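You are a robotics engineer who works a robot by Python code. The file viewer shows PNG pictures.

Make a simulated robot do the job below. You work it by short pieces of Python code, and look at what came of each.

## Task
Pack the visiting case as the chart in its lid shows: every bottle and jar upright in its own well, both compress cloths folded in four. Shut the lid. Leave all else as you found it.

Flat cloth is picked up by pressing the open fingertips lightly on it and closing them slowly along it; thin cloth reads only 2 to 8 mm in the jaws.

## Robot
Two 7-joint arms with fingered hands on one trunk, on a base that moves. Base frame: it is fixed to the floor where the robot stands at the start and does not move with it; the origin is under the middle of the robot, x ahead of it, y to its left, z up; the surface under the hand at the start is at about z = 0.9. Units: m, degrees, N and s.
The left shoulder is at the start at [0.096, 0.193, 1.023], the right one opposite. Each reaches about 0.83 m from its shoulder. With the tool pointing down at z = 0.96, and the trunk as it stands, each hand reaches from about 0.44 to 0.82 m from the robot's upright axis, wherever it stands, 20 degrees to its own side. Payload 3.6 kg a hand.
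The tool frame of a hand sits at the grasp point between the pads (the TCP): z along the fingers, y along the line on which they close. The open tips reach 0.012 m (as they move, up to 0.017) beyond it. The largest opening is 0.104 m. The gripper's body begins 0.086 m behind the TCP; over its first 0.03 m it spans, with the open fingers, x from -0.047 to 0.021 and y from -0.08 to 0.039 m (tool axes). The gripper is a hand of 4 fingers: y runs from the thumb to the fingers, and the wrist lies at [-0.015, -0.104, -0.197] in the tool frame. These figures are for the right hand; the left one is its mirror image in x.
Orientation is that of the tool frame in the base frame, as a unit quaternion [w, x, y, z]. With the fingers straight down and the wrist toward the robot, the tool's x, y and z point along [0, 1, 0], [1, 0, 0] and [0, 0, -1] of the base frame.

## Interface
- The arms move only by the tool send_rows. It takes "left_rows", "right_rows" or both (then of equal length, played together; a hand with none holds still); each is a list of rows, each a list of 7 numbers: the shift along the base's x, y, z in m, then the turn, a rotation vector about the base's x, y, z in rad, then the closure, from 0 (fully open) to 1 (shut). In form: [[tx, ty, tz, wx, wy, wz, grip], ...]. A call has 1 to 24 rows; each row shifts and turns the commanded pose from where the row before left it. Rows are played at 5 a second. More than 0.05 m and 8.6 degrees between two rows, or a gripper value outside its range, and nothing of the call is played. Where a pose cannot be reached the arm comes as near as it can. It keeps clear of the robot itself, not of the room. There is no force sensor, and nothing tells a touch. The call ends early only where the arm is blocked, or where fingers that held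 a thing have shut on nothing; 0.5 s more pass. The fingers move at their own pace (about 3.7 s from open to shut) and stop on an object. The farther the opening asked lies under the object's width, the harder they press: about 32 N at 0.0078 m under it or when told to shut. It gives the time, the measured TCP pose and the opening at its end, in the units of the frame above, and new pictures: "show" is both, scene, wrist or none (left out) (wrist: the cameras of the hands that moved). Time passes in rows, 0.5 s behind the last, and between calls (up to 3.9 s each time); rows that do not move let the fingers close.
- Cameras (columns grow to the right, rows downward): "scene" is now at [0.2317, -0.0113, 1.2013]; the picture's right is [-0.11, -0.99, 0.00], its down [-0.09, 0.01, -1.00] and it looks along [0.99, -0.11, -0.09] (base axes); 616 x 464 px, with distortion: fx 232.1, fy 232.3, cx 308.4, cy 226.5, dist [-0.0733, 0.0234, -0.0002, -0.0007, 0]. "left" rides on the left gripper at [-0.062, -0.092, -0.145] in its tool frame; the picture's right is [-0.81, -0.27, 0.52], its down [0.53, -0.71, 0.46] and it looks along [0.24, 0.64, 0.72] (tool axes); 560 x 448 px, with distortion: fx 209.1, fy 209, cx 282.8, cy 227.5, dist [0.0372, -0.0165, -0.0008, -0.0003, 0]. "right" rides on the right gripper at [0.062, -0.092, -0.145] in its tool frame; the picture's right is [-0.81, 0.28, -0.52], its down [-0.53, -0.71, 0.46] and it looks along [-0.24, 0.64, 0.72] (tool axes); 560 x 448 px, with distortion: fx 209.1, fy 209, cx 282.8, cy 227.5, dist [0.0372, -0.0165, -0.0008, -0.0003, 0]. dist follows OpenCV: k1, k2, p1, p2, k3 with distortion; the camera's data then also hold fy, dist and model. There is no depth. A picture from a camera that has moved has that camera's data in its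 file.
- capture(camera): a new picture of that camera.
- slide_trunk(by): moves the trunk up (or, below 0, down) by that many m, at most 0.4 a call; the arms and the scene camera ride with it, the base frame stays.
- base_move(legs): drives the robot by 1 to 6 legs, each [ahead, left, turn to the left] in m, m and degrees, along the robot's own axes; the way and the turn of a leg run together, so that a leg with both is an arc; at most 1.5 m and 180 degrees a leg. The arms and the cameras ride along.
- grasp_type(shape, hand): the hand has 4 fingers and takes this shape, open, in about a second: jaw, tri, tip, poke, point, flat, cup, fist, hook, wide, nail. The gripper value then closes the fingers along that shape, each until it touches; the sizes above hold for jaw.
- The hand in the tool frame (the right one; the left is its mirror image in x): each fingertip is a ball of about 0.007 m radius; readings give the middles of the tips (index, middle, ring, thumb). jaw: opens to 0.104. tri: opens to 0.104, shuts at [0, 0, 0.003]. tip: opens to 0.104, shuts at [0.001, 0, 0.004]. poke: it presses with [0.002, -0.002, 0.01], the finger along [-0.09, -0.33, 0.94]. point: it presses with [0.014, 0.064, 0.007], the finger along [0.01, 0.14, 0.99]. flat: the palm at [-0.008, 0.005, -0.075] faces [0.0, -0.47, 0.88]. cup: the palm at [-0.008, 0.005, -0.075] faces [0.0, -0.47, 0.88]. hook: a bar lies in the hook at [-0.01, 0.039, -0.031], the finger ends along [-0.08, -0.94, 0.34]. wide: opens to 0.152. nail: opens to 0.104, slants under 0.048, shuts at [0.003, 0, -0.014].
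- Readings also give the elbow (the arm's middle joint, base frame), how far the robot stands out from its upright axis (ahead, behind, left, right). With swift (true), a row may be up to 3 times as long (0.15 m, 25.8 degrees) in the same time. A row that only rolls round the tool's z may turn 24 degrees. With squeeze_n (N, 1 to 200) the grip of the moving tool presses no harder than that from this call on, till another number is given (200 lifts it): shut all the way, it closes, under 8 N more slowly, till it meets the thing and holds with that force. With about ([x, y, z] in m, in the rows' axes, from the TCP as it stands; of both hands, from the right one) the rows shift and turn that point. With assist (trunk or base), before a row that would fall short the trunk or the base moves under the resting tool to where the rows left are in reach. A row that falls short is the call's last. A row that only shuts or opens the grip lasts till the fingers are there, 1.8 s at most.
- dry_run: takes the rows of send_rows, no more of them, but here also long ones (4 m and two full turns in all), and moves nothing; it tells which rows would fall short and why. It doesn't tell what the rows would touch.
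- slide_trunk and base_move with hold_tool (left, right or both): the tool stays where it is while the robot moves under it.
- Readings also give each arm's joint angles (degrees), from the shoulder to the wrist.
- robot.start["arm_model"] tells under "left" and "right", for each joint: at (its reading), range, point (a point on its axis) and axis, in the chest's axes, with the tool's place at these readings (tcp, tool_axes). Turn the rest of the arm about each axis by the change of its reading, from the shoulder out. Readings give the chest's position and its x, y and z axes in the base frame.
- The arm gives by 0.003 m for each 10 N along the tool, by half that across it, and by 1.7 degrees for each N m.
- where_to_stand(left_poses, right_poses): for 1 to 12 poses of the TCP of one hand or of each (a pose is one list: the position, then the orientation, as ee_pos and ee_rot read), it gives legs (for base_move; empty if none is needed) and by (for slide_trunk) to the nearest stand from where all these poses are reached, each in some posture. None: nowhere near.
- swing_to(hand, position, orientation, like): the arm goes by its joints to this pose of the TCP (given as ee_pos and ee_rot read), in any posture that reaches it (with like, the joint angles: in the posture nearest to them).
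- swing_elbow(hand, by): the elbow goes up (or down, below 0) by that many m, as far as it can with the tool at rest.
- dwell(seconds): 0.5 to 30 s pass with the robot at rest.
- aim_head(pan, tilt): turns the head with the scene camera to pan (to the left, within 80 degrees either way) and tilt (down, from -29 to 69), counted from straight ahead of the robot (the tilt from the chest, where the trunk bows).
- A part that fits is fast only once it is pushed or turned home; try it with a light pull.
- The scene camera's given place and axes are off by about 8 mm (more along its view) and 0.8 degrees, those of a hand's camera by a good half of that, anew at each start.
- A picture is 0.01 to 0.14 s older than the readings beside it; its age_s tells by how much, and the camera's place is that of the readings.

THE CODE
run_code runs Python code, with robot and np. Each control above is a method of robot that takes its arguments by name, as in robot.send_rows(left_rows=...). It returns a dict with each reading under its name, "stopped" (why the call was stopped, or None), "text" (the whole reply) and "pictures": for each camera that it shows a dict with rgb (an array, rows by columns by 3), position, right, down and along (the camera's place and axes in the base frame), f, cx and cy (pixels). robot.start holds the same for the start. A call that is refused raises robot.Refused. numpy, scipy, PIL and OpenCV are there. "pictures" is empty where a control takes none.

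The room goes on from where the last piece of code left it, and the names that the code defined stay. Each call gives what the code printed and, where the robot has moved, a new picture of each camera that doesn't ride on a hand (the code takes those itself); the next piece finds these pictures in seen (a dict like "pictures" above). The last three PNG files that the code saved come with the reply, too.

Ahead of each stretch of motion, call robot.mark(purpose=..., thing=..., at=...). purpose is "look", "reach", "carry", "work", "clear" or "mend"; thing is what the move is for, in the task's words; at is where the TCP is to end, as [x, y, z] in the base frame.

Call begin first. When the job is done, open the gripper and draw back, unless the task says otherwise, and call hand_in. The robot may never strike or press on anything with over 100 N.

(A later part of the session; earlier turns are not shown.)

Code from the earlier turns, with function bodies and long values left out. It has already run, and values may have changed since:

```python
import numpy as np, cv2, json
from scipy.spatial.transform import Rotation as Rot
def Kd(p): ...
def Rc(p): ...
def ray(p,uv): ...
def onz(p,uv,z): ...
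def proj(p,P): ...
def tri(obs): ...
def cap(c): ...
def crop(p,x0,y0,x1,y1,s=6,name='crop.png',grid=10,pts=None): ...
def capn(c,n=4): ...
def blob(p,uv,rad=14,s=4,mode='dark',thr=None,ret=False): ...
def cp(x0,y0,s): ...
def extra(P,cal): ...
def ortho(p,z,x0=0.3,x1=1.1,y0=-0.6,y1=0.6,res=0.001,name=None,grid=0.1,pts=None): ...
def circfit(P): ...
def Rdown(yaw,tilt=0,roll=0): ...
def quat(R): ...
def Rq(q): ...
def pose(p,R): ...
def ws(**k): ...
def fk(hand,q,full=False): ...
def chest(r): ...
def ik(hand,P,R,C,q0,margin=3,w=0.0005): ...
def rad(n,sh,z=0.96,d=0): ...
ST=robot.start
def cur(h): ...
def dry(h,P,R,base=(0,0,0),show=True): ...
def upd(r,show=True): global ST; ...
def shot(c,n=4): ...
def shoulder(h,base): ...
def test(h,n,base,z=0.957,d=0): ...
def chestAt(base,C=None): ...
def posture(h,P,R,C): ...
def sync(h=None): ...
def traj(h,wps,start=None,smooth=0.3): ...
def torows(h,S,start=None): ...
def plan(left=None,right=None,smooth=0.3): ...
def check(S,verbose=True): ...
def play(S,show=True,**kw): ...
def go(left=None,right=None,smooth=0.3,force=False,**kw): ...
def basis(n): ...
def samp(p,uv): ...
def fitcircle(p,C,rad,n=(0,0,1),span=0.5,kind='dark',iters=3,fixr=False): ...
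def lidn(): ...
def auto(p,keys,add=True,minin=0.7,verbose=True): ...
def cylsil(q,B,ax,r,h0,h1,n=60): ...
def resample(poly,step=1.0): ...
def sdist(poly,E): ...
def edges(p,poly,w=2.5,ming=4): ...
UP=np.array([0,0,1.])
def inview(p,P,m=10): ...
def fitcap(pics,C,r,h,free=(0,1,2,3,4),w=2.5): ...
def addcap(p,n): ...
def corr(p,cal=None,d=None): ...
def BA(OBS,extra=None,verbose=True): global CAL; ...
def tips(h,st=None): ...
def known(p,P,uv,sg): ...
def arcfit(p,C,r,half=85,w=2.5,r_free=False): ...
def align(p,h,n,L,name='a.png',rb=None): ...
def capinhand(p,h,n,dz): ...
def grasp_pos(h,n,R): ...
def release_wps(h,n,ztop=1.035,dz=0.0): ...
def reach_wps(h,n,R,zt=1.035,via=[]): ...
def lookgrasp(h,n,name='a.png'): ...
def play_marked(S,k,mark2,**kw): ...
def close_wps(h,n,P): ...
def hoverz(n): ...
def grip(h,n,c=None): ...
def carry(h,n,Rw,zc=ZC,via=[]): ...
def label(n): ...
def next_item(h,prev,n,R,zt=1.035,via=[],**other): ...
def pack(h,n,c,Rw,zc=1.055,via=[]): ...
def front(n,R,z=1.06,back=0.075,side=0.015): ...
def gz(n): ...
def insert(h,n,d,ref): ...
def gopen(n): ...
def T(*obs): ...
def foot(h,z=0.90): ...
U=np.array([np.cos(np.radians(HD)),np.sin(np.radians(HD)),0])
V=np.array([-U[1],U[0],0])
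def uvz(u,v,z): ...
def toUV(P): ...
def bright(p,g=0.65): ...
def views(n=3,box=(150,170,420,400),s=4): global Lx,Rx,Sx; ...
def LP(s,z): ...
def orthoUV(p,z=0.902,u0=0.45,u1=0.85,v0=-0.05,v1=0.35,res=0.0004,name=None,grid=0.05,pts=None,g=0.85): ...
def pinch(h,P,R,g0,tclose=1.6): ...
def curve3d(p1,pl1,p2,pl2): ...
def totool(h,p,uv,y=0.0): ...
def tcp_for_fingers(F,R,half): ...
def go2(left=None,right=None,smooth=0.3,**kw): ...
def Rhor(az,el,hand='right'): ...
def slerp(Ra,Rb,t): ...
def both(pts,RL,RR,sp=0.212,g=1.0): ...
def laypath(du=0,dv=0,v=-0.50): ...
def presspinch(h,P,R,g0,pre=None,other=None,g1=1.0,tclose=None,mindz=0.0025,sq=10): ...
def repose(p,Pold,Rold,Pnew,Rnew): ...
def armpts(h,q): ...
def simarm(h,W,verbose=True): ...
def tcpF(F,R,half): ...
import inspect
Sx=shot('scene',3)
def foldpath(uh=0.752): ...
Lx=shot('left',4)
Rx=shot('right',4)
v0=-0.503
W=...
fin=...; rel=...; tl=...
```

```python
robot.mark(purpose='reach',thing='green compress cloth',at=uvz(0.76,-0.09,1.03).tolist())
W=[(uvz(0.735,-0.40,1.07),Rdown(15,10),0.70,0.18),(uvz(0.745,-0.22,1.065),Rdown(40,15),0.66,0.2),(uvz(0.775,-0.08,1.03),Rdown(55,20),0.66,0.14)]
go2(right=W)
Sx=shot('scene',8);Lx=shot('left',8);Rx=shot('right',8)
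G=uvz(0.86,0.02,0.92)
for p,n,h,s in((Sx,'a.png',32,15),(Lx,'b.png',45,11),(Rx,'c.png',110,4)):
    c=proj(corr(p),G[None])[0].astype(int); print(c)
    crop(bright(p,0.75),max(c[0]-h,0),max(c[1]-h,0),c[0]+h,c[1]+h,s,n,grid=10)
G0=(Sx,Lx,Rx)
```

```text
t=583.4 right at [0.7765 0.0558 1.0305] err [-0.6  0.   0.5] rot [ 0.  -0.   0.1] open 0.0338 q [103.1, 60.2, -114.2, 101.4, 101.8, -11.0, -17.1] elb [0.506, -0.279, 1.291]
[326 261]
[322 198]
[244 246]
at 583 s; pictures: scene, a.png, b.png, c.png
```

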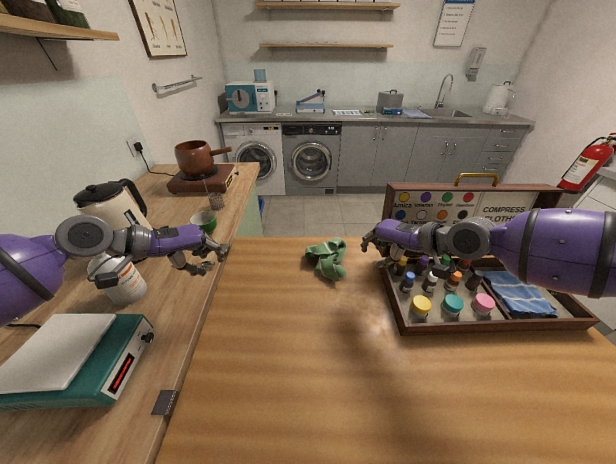

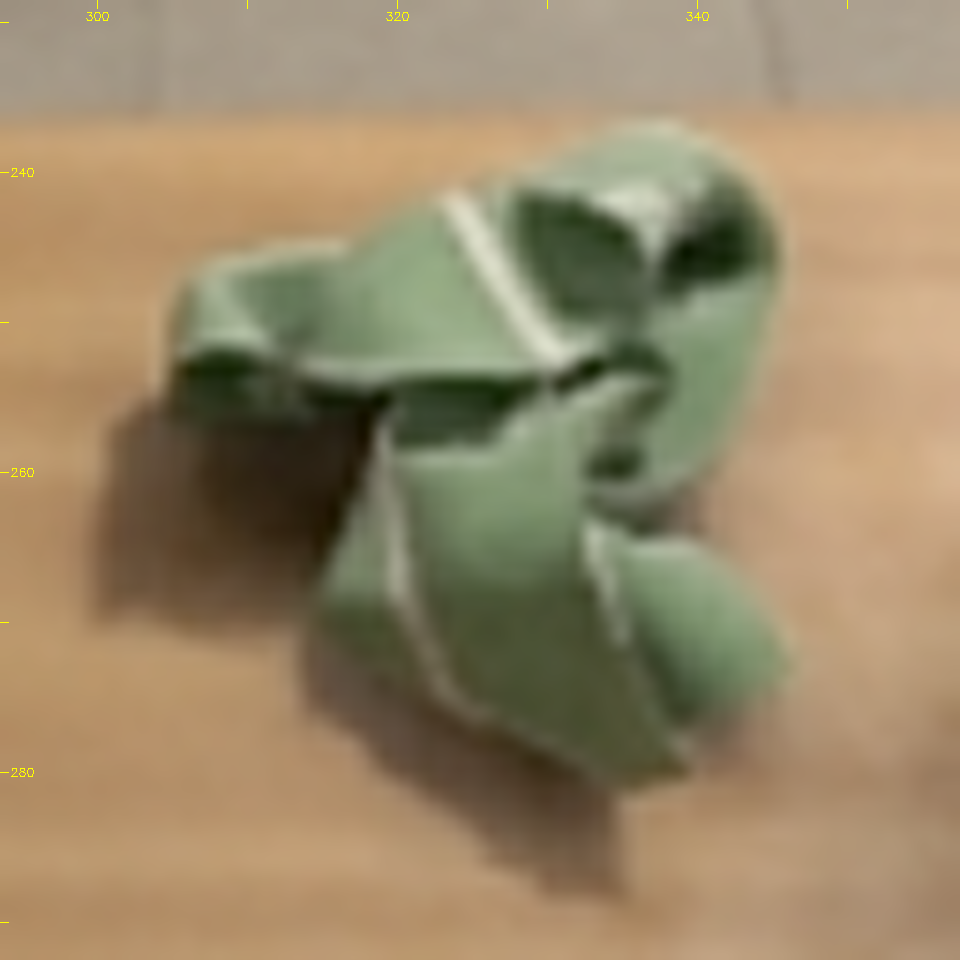

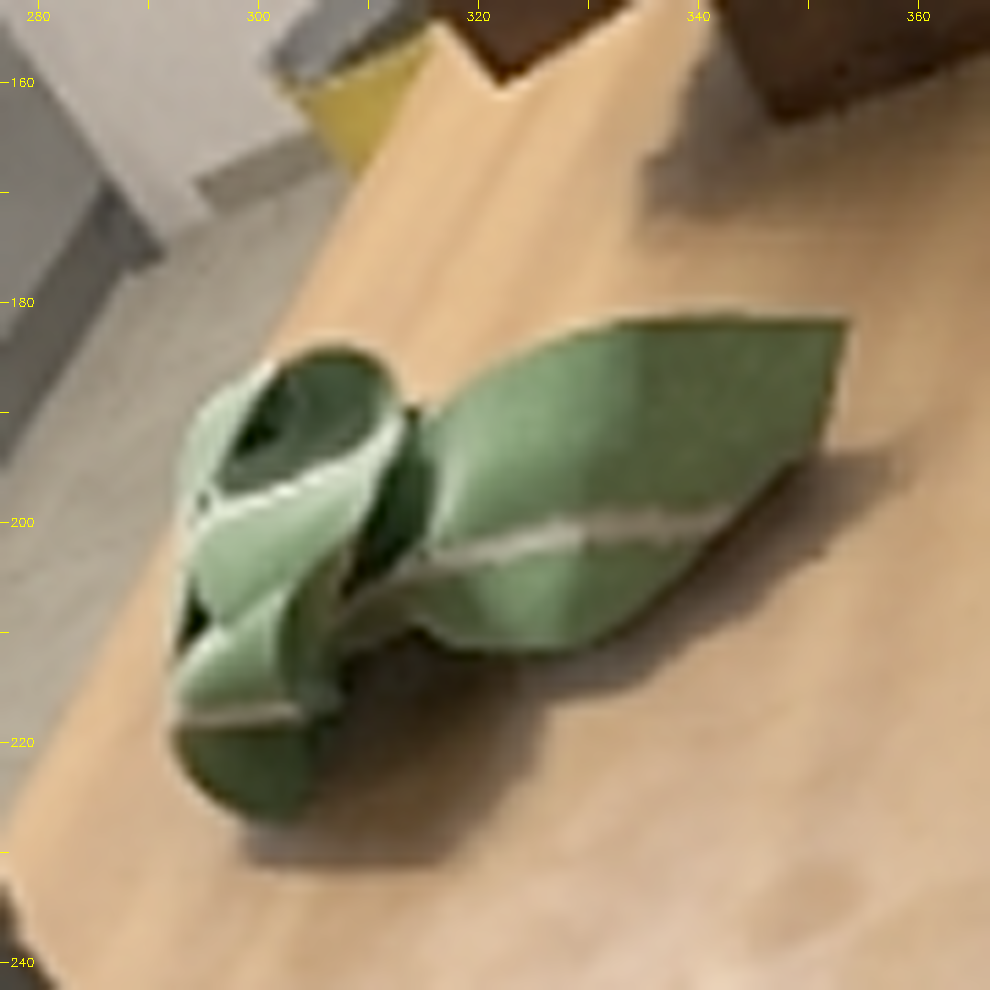

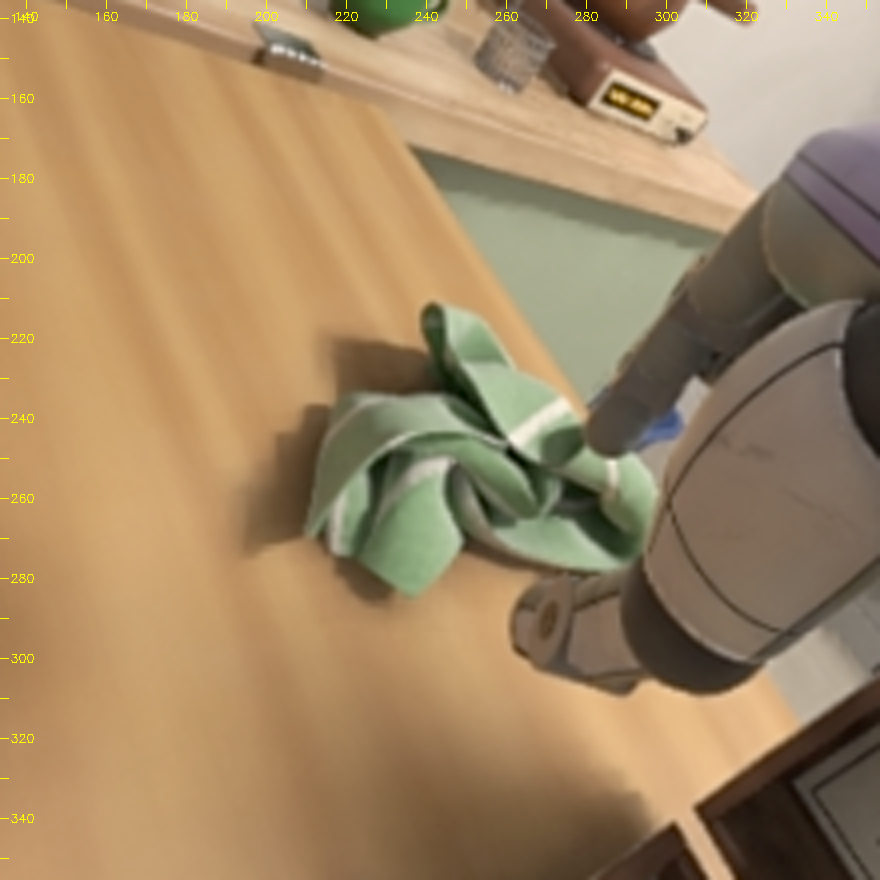

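```python
crop(bright(Rx,0.7),195,200,305,300,9,'c.png',grid=10)
print('G1',toUV(T((Sx,(339,280)),(Lx,(353.5,181.5)),(Rx,(210,269)))).round(4))
print('G1b',toUV(T((Sx,(335,281.5)),(Lx,(351.5,193)))).round(4))
print('G1 LR',toUV(T((Lx,(353.5,181.5)),(Rx,(210,269)))).round(4))
print('G2',toUV(T((Sx,(346,272.5)),(Rx,(236,284.5)))).round(4))
print('stripe end',toUV(T((Sx,(325,276)),(Lx,(343,199)))).round(4))
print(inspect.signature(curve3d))
```

```text
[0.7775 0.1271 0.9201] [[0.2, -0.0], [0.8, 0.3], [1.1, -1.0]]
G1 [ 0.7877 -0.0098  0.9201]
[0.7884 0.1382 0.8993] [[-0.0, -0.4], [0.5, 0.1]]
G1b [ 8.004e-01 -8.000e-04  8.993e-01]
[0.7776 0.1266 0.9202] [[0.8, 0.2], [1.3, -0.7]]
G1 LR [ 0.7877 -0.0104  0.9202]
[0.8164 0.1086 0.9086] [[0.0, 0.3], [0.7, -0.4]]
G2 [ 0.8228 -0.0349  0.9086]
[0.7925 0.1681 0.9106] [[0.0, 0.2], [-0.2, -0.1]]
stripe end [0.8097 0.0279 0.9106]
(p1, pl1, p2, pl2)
at 583 s; pictures: c.png
```

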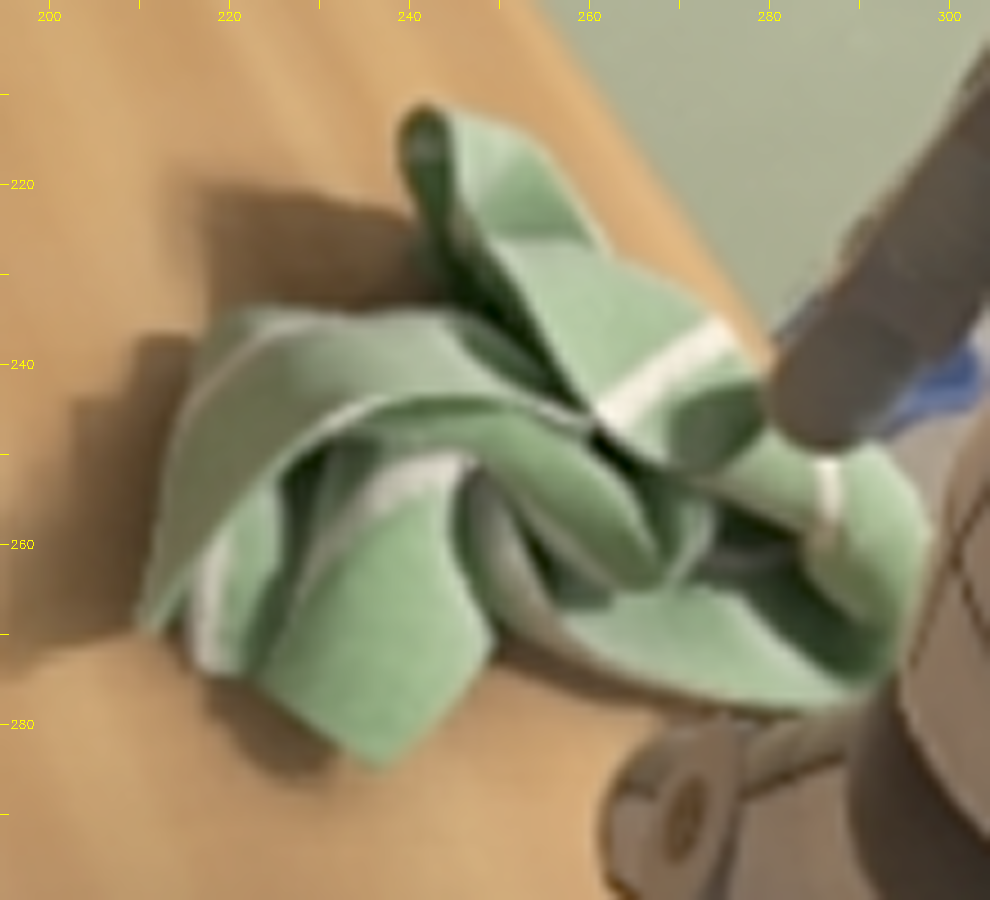

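```python
try:
    print(toUV(np.array(curve3d(Lx,[(353.5,181.5),(348,181.5),(342,181.3),(336,181.7),(330,183),(324,185.5),(318,189.5)],Rx,[(210,269),(215,263),(220,256.5),(225,251),(230,247),(236,244.5),(243,243.5),(250,244),(258,246)]))).round(4))
except Exception as e: print('err',e)
for nm,a,b in [('G2 side',(339.5,264.5),(249,271)),('G2 stripe top',(333.5,264),(246,251)),('G2 hem',(338.5,276.5),(224,274.5)),('under',(335,281.5),(217,274))]:
    print(nm,toUV(T((Sx,a),(Rx,b))).round(4))
print('under LR',toUV(T((Lx,(351.5,193)),(Rx,(217,274)))).round(4))
print('stripe end LR',toUV(T((Lx,(343,199)),(Rx,(214,248)))).round(4))
# epipolar helper
def epi(p1,uv,p2,zs=np.arange(0.90,0.96,0.01)):
    return np.array([proj(corr(p2),onz(corr(p1),uv,z)[None])[0] for z in zs]).round(1)
print(epi(Lx,(343,199),Rx).tolist()); print(epi(Lx,(351.5,193),Rx).tolist());print(epi(Rx,(223,253),Sx).tolist())
```

```text
[ 0.7885 -0.009   0.922 ] 0.0
[ 0.7963 -0.0032  0.9297] 0.0
[0.8048 0.0023 0.9379] 0.1
[0.8154 0.0057 0.9436] 0.1
[0.8288 0.0069 0.9459] 0.0
[0.8452 0.007  0.9446] 0.1
[0.8647 0.007  0.9393] 0.1
[[ 0.7885 -0.009   0.922 ]
 [ 0.7963 -0.0032  0.9297]
 [ 0.8048  0.0023  0.9379]
 [ 0.8154  0.0057  0.9436]
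 [ 0.8288  0.0069  0.9459]
 [ 0.8452  0.007   0.9446]
 [ 0.8647  0.007   0.9393]]
[0.8449 0.1295 0.91  ] [[-0.0, 0.1], [0.1, -0.1]]
G2 side [ 0.8545 -0.0192  0.91  ]
[0.8277 0.1476 0.9327] [[0.1, -1.2], [-2.2, 0.9]]
G2 stripe top [0.8408 0.0017 0.9327]
[0.8059 0.1294 0.9012] [[-0.0, -0.1], [-0.2, 0.1]]
G2 hem [ 0.8161 -0.0125  0.9012]
[0.8014 0.1384 0.8865] [[-0.1, -1.1], [-2.0, 1.1]]
under [ 0.8133 -0.0028  0.8865]
[0.796  0.1324 0.8965] [[-1.0, -0.2], [-1.6, 0.8]]
under LR [ 0.8069 -0.0078  0.8965]
[0.7935 0.1681 0.9112] [[-0.8, -0.2], [-1.0, 0.5]]
stripe end LR [0.8107 0.0278 0.9112]
[[217.7, 260.3], [212.0, 249.2], [206.1, 237.7], [199.9, 225.8], [193.5, 213.4], [186.9, 200.6]]
[[211.0, 269.8], [205.1, 257.7], [199.0, 245.3], [192.7, 232.5], [186.1, 219.2], [179.3, 205.4]]
[[325.0, 272.3], [327.7, 272.3], [330.6, 272.3], [333.5, 272.3], [336.6, 272.2], [339.7, 272.2]]
at 583 s; pictures: none, as the robot has not moved
```

```python
def Rtab(y,z):
    y=np.array(y,float);z=np.array(z,float);z/=np.linalg.norm(z);y-=z*(y@z);y/=np.linalg.norm(y)
    M=np.array([U,V,UP]).T
    return M@np.array([np.cross(y,z),y,z]).T
hh=np.array([0.58,-0.81,0]);tt=np.array([0.81,0.58,0]);rho=np.radians(50)
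RG1=Rtab(hh,tt*np.sin(rho)-np.array([0,0,1])*np.cos(rho))
Q=uvz(0.8005,-0.0005,0.921);PG1=Q-0.003*RG1[:,2]
print(np.degrees(Rot.from_matrix(RG1@Rdown(-44,0,50).T).as_rotvec()),np.degrees(Rot.from_matrix(RG1@Rdown(-44,0,-50).T).as_rotvec()))
WL=[(uvz(0.72,0.12,1.01),slerp(cur('left')[1],RG1,0.6),0.72,0.18),(PG1-0.05*RG1[:,2]+UP*0.005,RG1,0.74,0.12),(PG1-0.028*RG1[:,2],RG1,0.74,0.05)]
WR=[(uvz(0.785,-0.11,1.06),Rdown(60,18),0.66,0.06)]
print(check(plan(WL+[(PG1,RG1,0.74,0.03)],WR)));simarm('left',WL+[(PG1,RG1,0.74,0.03)])
```

```text
[-0.07616099  0.07405747 -0.39546591] [ 71.61776818 -69.63972319  -0.28981829]
True
0 [ 60.  68. -57. 105. 103. -37. -37.] 0.0 elb [0.283 0.62  1.218] fore [0.379 0.609 1.207] wrist [0.559 0.532 1.2  ]
2 [ 63.  61. -64. 117.  61. -38.  -3.] 0.0 elb [0.316 0.606 1.202] fore [0.403 0.565 1.193] wrist [0.55  0.435 1.195]
4 [ 62.  47. -67. 122.  30. -56.  13.] 0.0 elb [0.368 0.561 1.157] fore [0.439 0.496 1.156] wrist [0.542 0.331 1.182]
6 [ 62.  32. -72. 118.  15. -69.  16.] 0.0 elb [0.411 0.503 1.127] fore [0.47  0.426 1.128] wrist [0.545 0.249 1.163]
8 [ 62.  22. -76. 109.   6. -73.  16.] 0.0 elb [0.438 0.453 1.114] fore [0.493 0.373 1.112] wrist [0.558 0.191 1.143]
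10 [ 63.  11. -80.  98.  -0. -75.  16.] 0.0 elb [0.458 0.399 1.109] fore [0.51  0.318 1.101] wrist [0.573 0.134 1.121]
12 [ 64.   2. -83.  86.  -5. -75.  16.] 0.0 elb [0.468 0.351 1.109] fore [0.521 0.272 1.093] wrist [0.587 0.087 1.098]
14 [ 63.   2. -83.  82.  -6. -71.  17.] 0.0 elb [0.467 0.35  1.107] fore [0.523 0.273 1.087] wrist [0.596 0.092 1.083]
16 [ 63.   3. -84.  80.  -6. -69.  17.] 0.0 elb [0.466 0.352 1.106] fore [0.524 0.278 1.083] wrist [0.603 0.099 1.074]
18 [ 63.   3. -84.  78.  -6. -67.  17.] 0.0 elb [0.465 0.353 1.105] fore [0.525 0.281 1.081] wrist [0.61  0.105 1.066]
20 [ 63.   3. -84.  77.  -6. -66.  18.] 0.0 elb [0.465 0.354 1.105] fore [0.526 0.283 1.079] wrist [0.613 0.109 1.061]
at 583 s; pictures: scene
```

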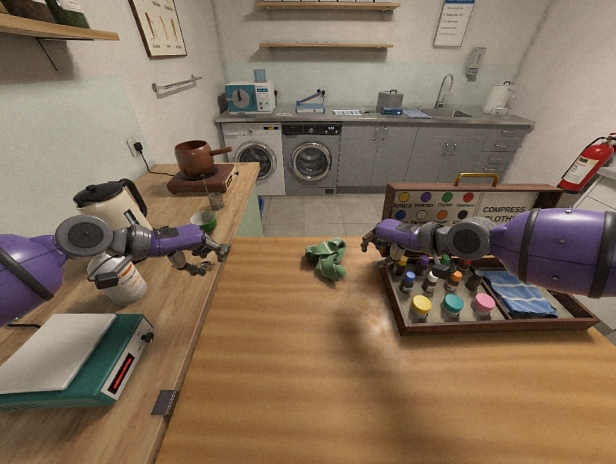

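```python
robot.mark(purpose='reach',thing='green compress cloth',at=PG1.tolist())
go2(left=WL,right=WR)
Sx=shot('scene',4);Lx=shot('left',6);Rx=shot('right',6)
tp=tips('left')[[0,3]]; tp2=tp+0.028*RG1[:,2]; print(toUV(tp2).round(4))
crop(bright(Lx,0.7),230,170,400,320,6,'b.png',grid=10,pts=proj(corr(Lx),np.vstack([tp2,Q,uvz(0.788,-0.0095,0.921)])))
crop(bright(Rx,0.7),180,190,310,320,8,'c.png',grid=10,pts=proj(corr(Rx),np.vstack([tp2,Q,uvz(0.788,-0.0095,0.921)])))
```

```text
t=586.8 left at [0.7729 0.1208 0.9403] err [ 1.1 -0.8 -0.7] rot [-0.  -0.2  0. ] open 0.0257 q [62.7, 2.1, -83.1, 80.9, -6.5, -70.4, 16.5] elb [0.466, 0.349, 1.105]
t=586.8 right at [0.7918 0.0276 1.0605] err [-0.4 -0.4  0.5] rot [ 0.2 -0.1 -0. ] open 0.0338 q [97.1, 62.7, -99.1, 94.7, 119.6, -27.2, -39.8] elb [0.497, -0.287, 1.28]
[[ 0.8143 -0.0185  0.9196]
 [ 0.7885  0.0155  0.9197]]
at 587 s; pictures: scene, b.png, c.png
```

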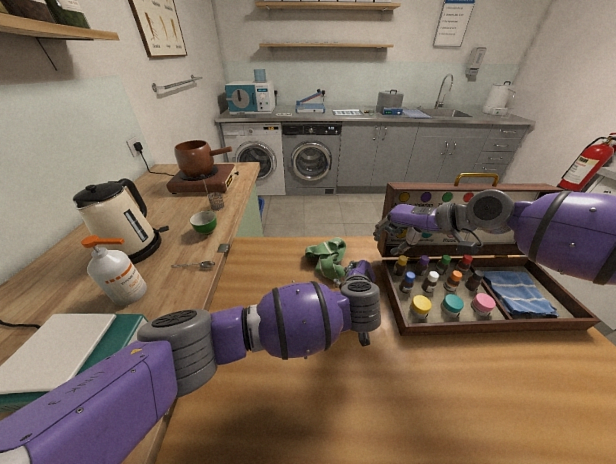

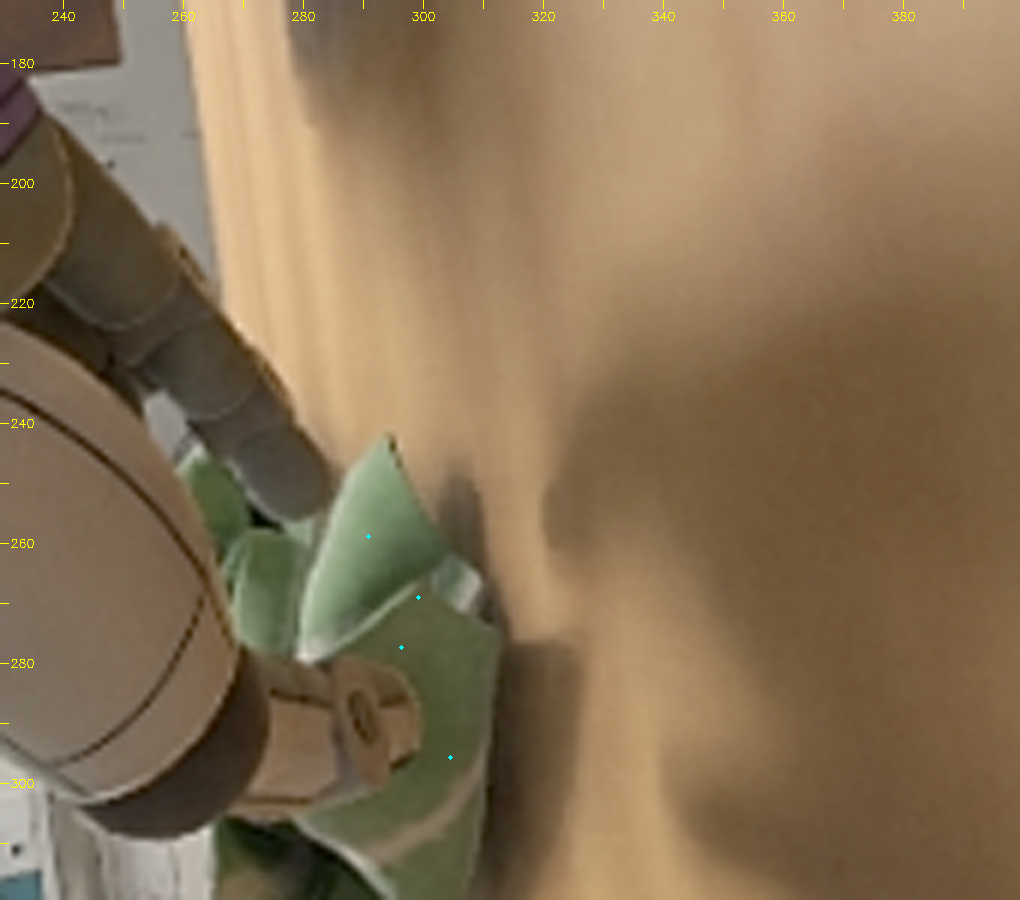

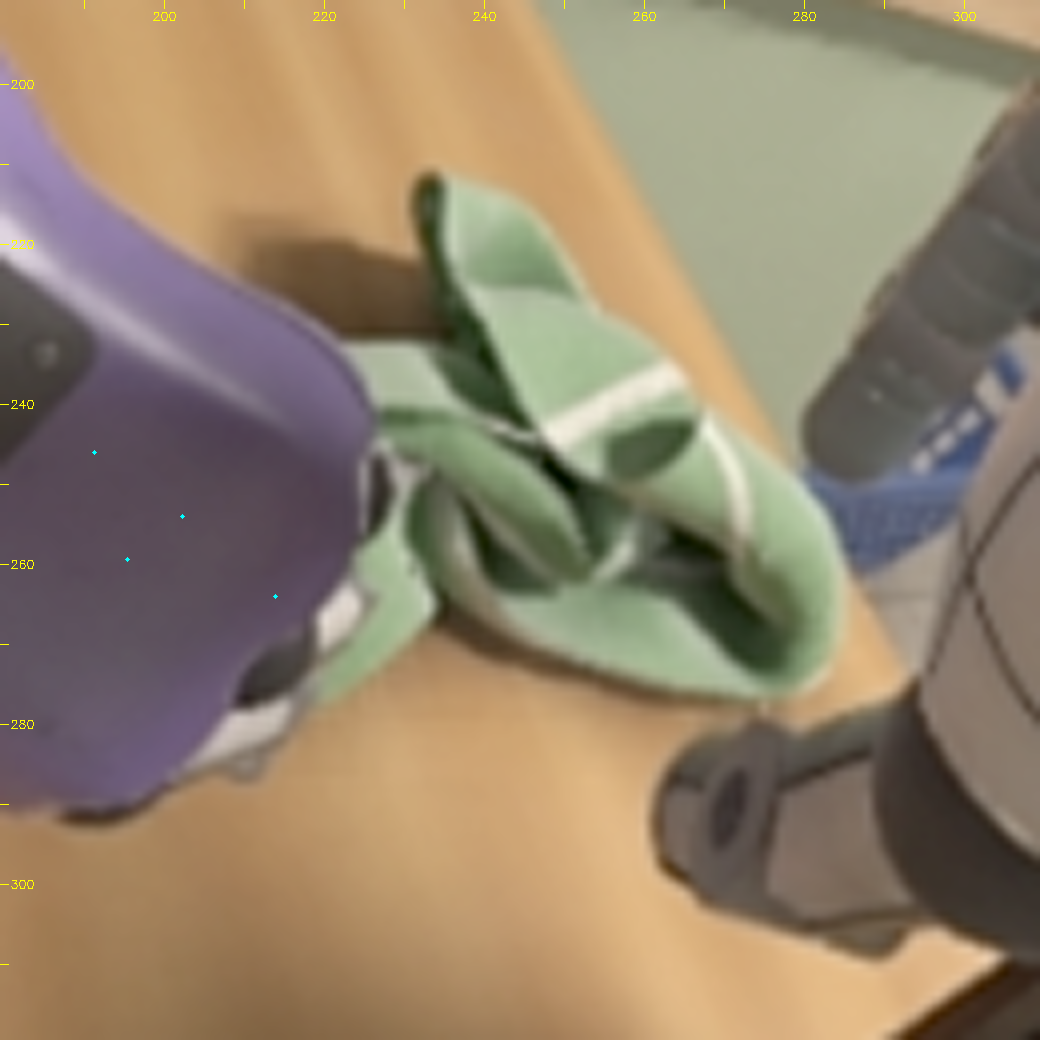

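```python
PG1b=PG1+uvz(0.0,-0.001,0.001)
go2(left=[(PG1b,RG1,0.79,0.04),(None,None,0.79,0.1,0.2),(None,None,1.0,0.1,1.0),(None,None,1.0,0.1,0.3)],squeeze_n=10)
print(np.array(ST['left_fingertips'])[[0,3]])
Lx=shot('left',4)
crop(bright(Lx,0.7),230,190,380,330,7,'b.png',grid=10)
```

```text
t=590.8 left at [0.7879 0.1347 0.923 ] err [ 0.9 -1.2 -0.9] rot [ 0.  -0.1 -0.1] open 0.0068 q [62.3, 2.6, -82.9, 76.5, -7.0, -65.4, 17.1] elb [0.464, 0.351, 1.103]
[[-0.002   0.0065  0.0031]
 [-0.0004 -0.0068  0.0014]]
at 591 s; pictures: scene, b.png
```

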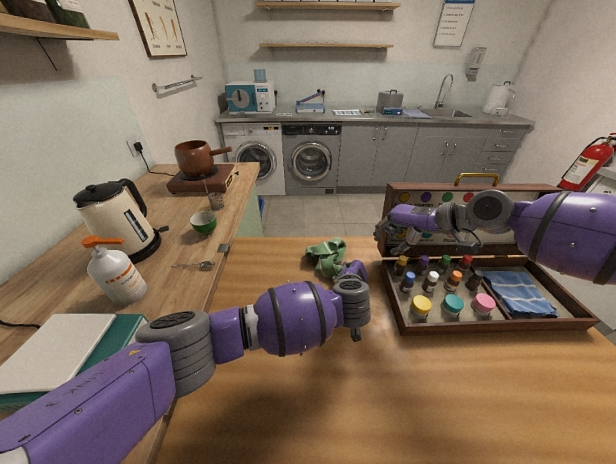

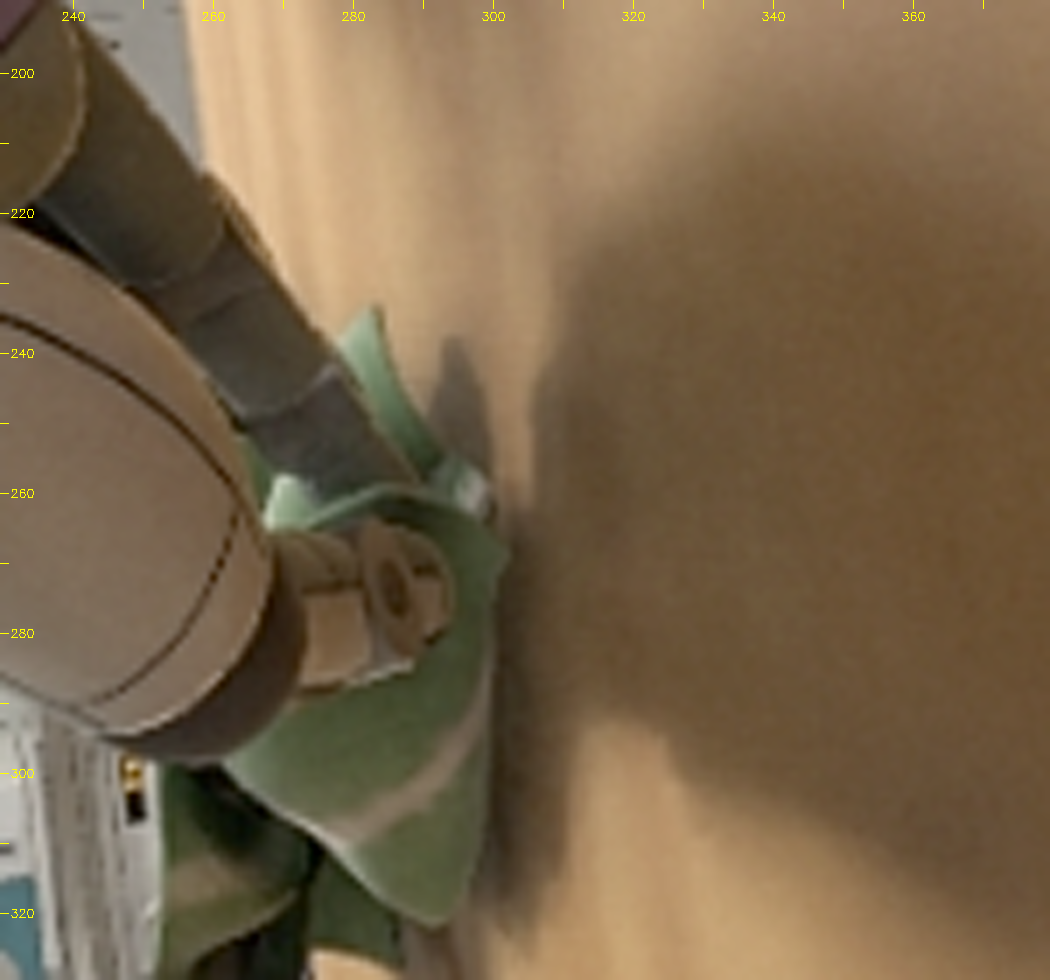

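```python
WL=[(uvz(0.79,0.02,0.945),Rdown(-40,2,42),1.0,0.06),(uvz(0.775,0.095,0.965),Rdown(-22,5,10),1.0,0.08)]
robot.mark(purpose='work',thing='green compress cloth',at=WL[-1][0].tolist())
go2(left=WL)
print(np.array(ST['left_fingertips'])[[0,3]])
Sx=shot('scene',6);Lx=shot('left',6);Rx=shot('right',6)
crop(bright(Sx,0.75),270,225,360,305,11,'a.png');crop(bright(Lx,0.7),220,130,420,330,5,'b.png');crop(bright(Rx,0.7),130,170,310,320,6,'c.png')
```

```text
t=593.1 left at [0.7474 0.2271 0.9641] err [ 0.7 -1.  -0.9] rot [0.2 0.  0. ] open 0.0068 q [57.5, 22.1, -58.8, 97.8, 23.3, -70.2, 26.0] elb [0.426, 0.455, 1.101]
[[-0.002   0.0065  0.0031]
 [-0.0004 -0.0068  0.0014]]
at 593 s; pictures: scene, a.png, b.png, c.png
```

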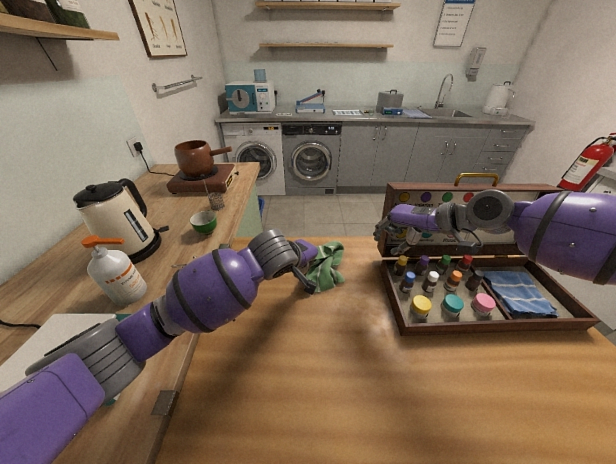

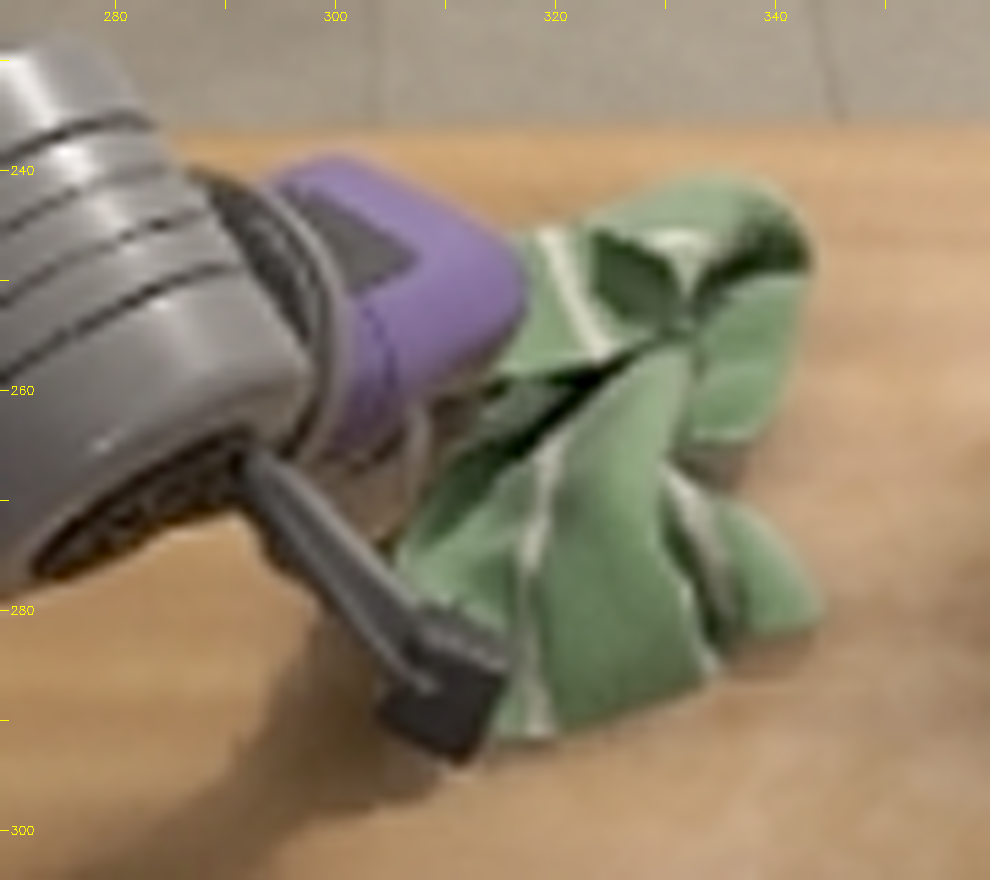

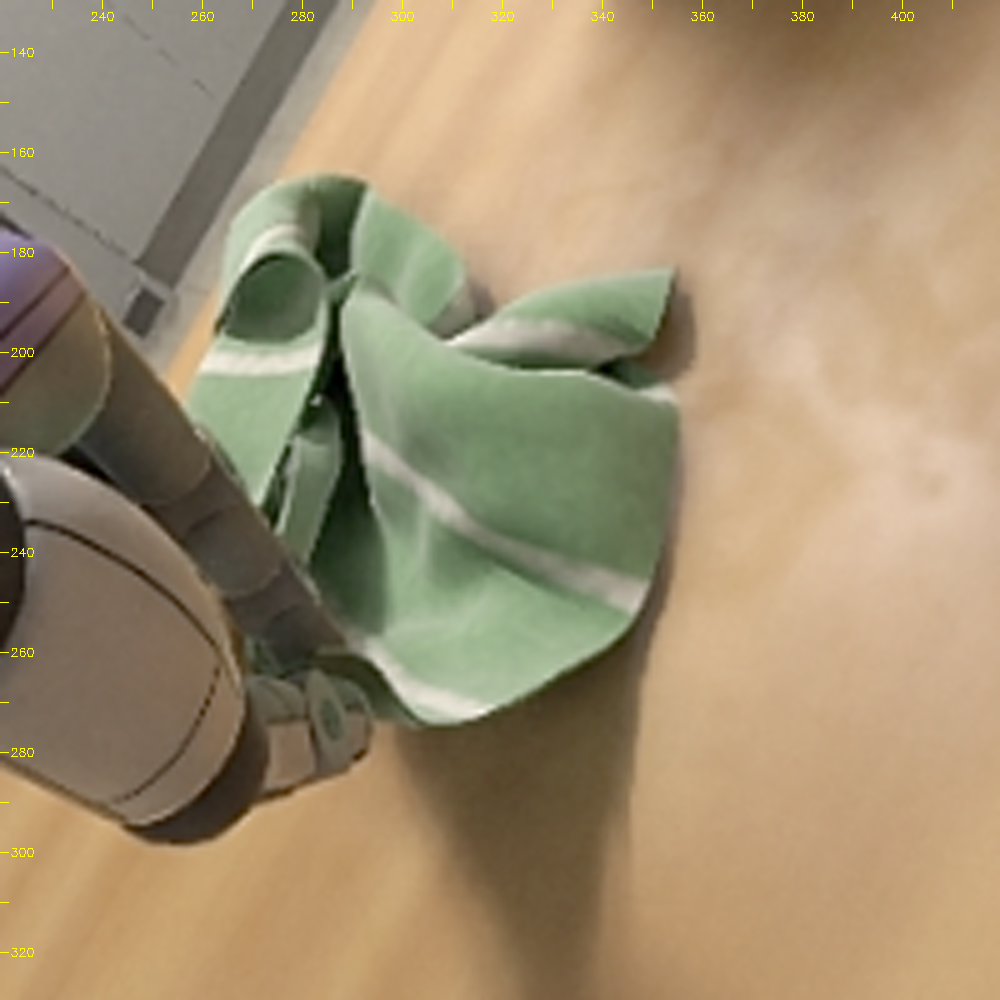

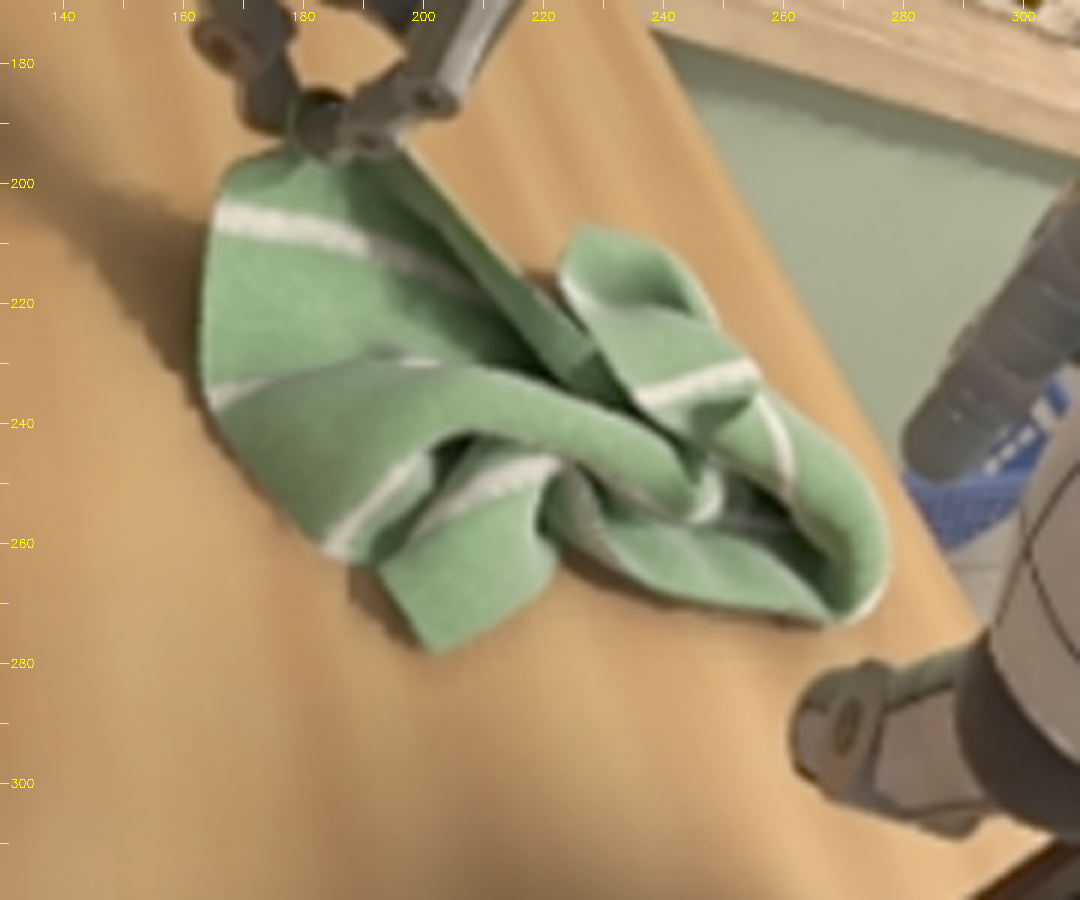

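```python
G2=toUV(T((Sx,(344.5,280.5)),(Lx,(354.5,183.5)),(Rx,(202,278.5))));print(G2.round(4))
print('hem',toUV(T((Lx,(350,197)),(Rx,(193,264.5)))).round(4))
print('side',toUV(T((Sx,(339,270.5)),(Rx,(222.5,264.5)))).round(4))
print('stripe top',toUV(T((Lx,(311,198)),(Rx,(221,246.5)))).round(4))
print('stripe3 end',toUV(T((Lx,(355,209)),(Rx,(185,261.5)))).round(4))
print('stripe2 end',toUV(T((Lx,(348,249)),(Rx,(165,236)))).round(4))
print('stripe1 end',toUV(T((Lx,(315,272)),(Rx,(165,205)))).round(4))
crop(bright(Lx,0.7),300,170,370,220,14,'b.png');crop(bright(Rx,0.7),175,230,240,290,14,'c.png')
```

```text
[0.7945 0.1109 0.8995] [[0.1, 0.1], [0.1, 0.2], [0.3, -0.3]]
[ 0.8017 -0.0287  0.8995]
[0.7804 0.1296 0.9066] [[0.7, 0.1], [0.5, -0.3]]
hem [ 0.7911 -0.0079  0.9066]
[0.8232 0.13   0.9096] [[-0.1, -0.5], [-0.8, 0.5]]
side [ 0.8333 -0.0149  0.9096]
[0.8179 0.1546 0.924 ] [[-1.0, -0.3], [-0.7, 0.5]]
stripe top [0.8323 0.0102 0.924 ]
[0.7712 0.1382 0.8996] [[-0.1, -0.0], [-0.1, 0.0]]
stripe3 end [0.7835 0.0021 0.8996]
[0.7437 0.1792 0.9035] [[0.5, 0.1], [0.4, -0.2]]
stripe2 end [0.7635 0.0474 0.9035]
[0.7353 0.2141 0.934 ] [[1.3, 0.4], [0.8, -0.4]]
stripe1 end [0.7613 0.0831 0.934 ]
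at 593 s; pictures: b.png, c.png
```

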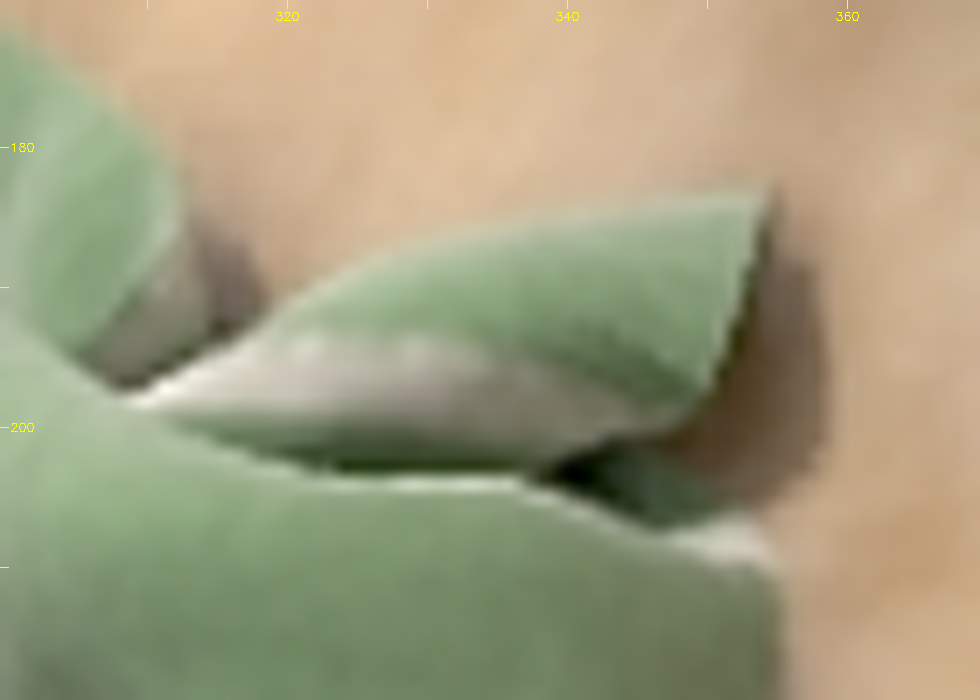

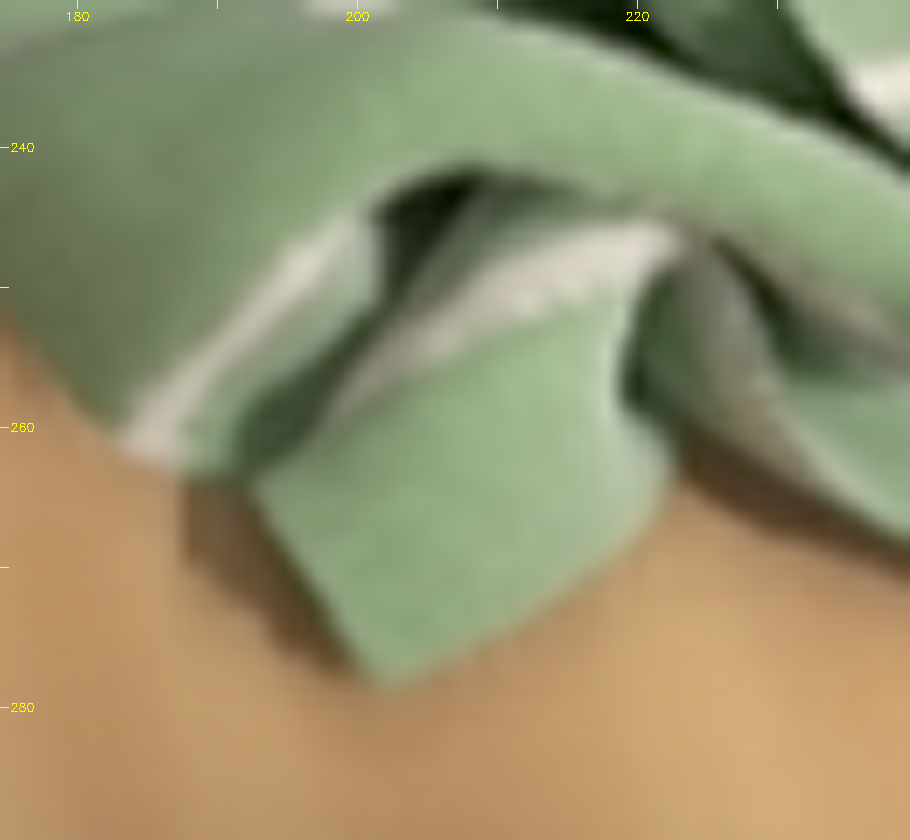

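```python
P=uvz(0.8066,-0.0218,0.9085);R=Rdown(65,2.5)
robot.mark(purpose='reach',thing='green compress cloth',at=P.tolist())
go2(right=[(uvz(0.80,-0.04,0.975),Rdown(64,6),0.75,0.14),(P+UP*0.028,R,0.77,0.08),(P,R,0.77,0.035),(None,None,0.77,0.1,0.2)])
print('press',cur('right')[0][2]-P[2],toUV(tips('right')[[0,3]]).round(4).tolist())
Sx=shot('scene',4);Lx=shot('left',6);Rx=shot('right',6)
crop(bright(Sx,0.75),290,225,380,305,11,'a.png');crop(bright(Lx,0.7),290,140,400,240,9,'b.png');crop(bright(Rx,0.7),220,200,330,310,9,'c.png')
```

```text
t=596.2 right at [0.7981 0.1188 0.9129] err [-0.   0.2  4.4] rot [ 0.3 -0.1  0.2] open 0.0232 q [89.9, 35.0, -108.7, 71.9, 112.5, -26.6, -34.4] elb [0.573, -0.165, 1.235]
press 0.0044000000000000705 [[0.8173, -0.0057, 0.9099], [0.7954, -0.038, 0.9096]]
at 596 s; pictures: scene, a.png, b.png, c.png
```

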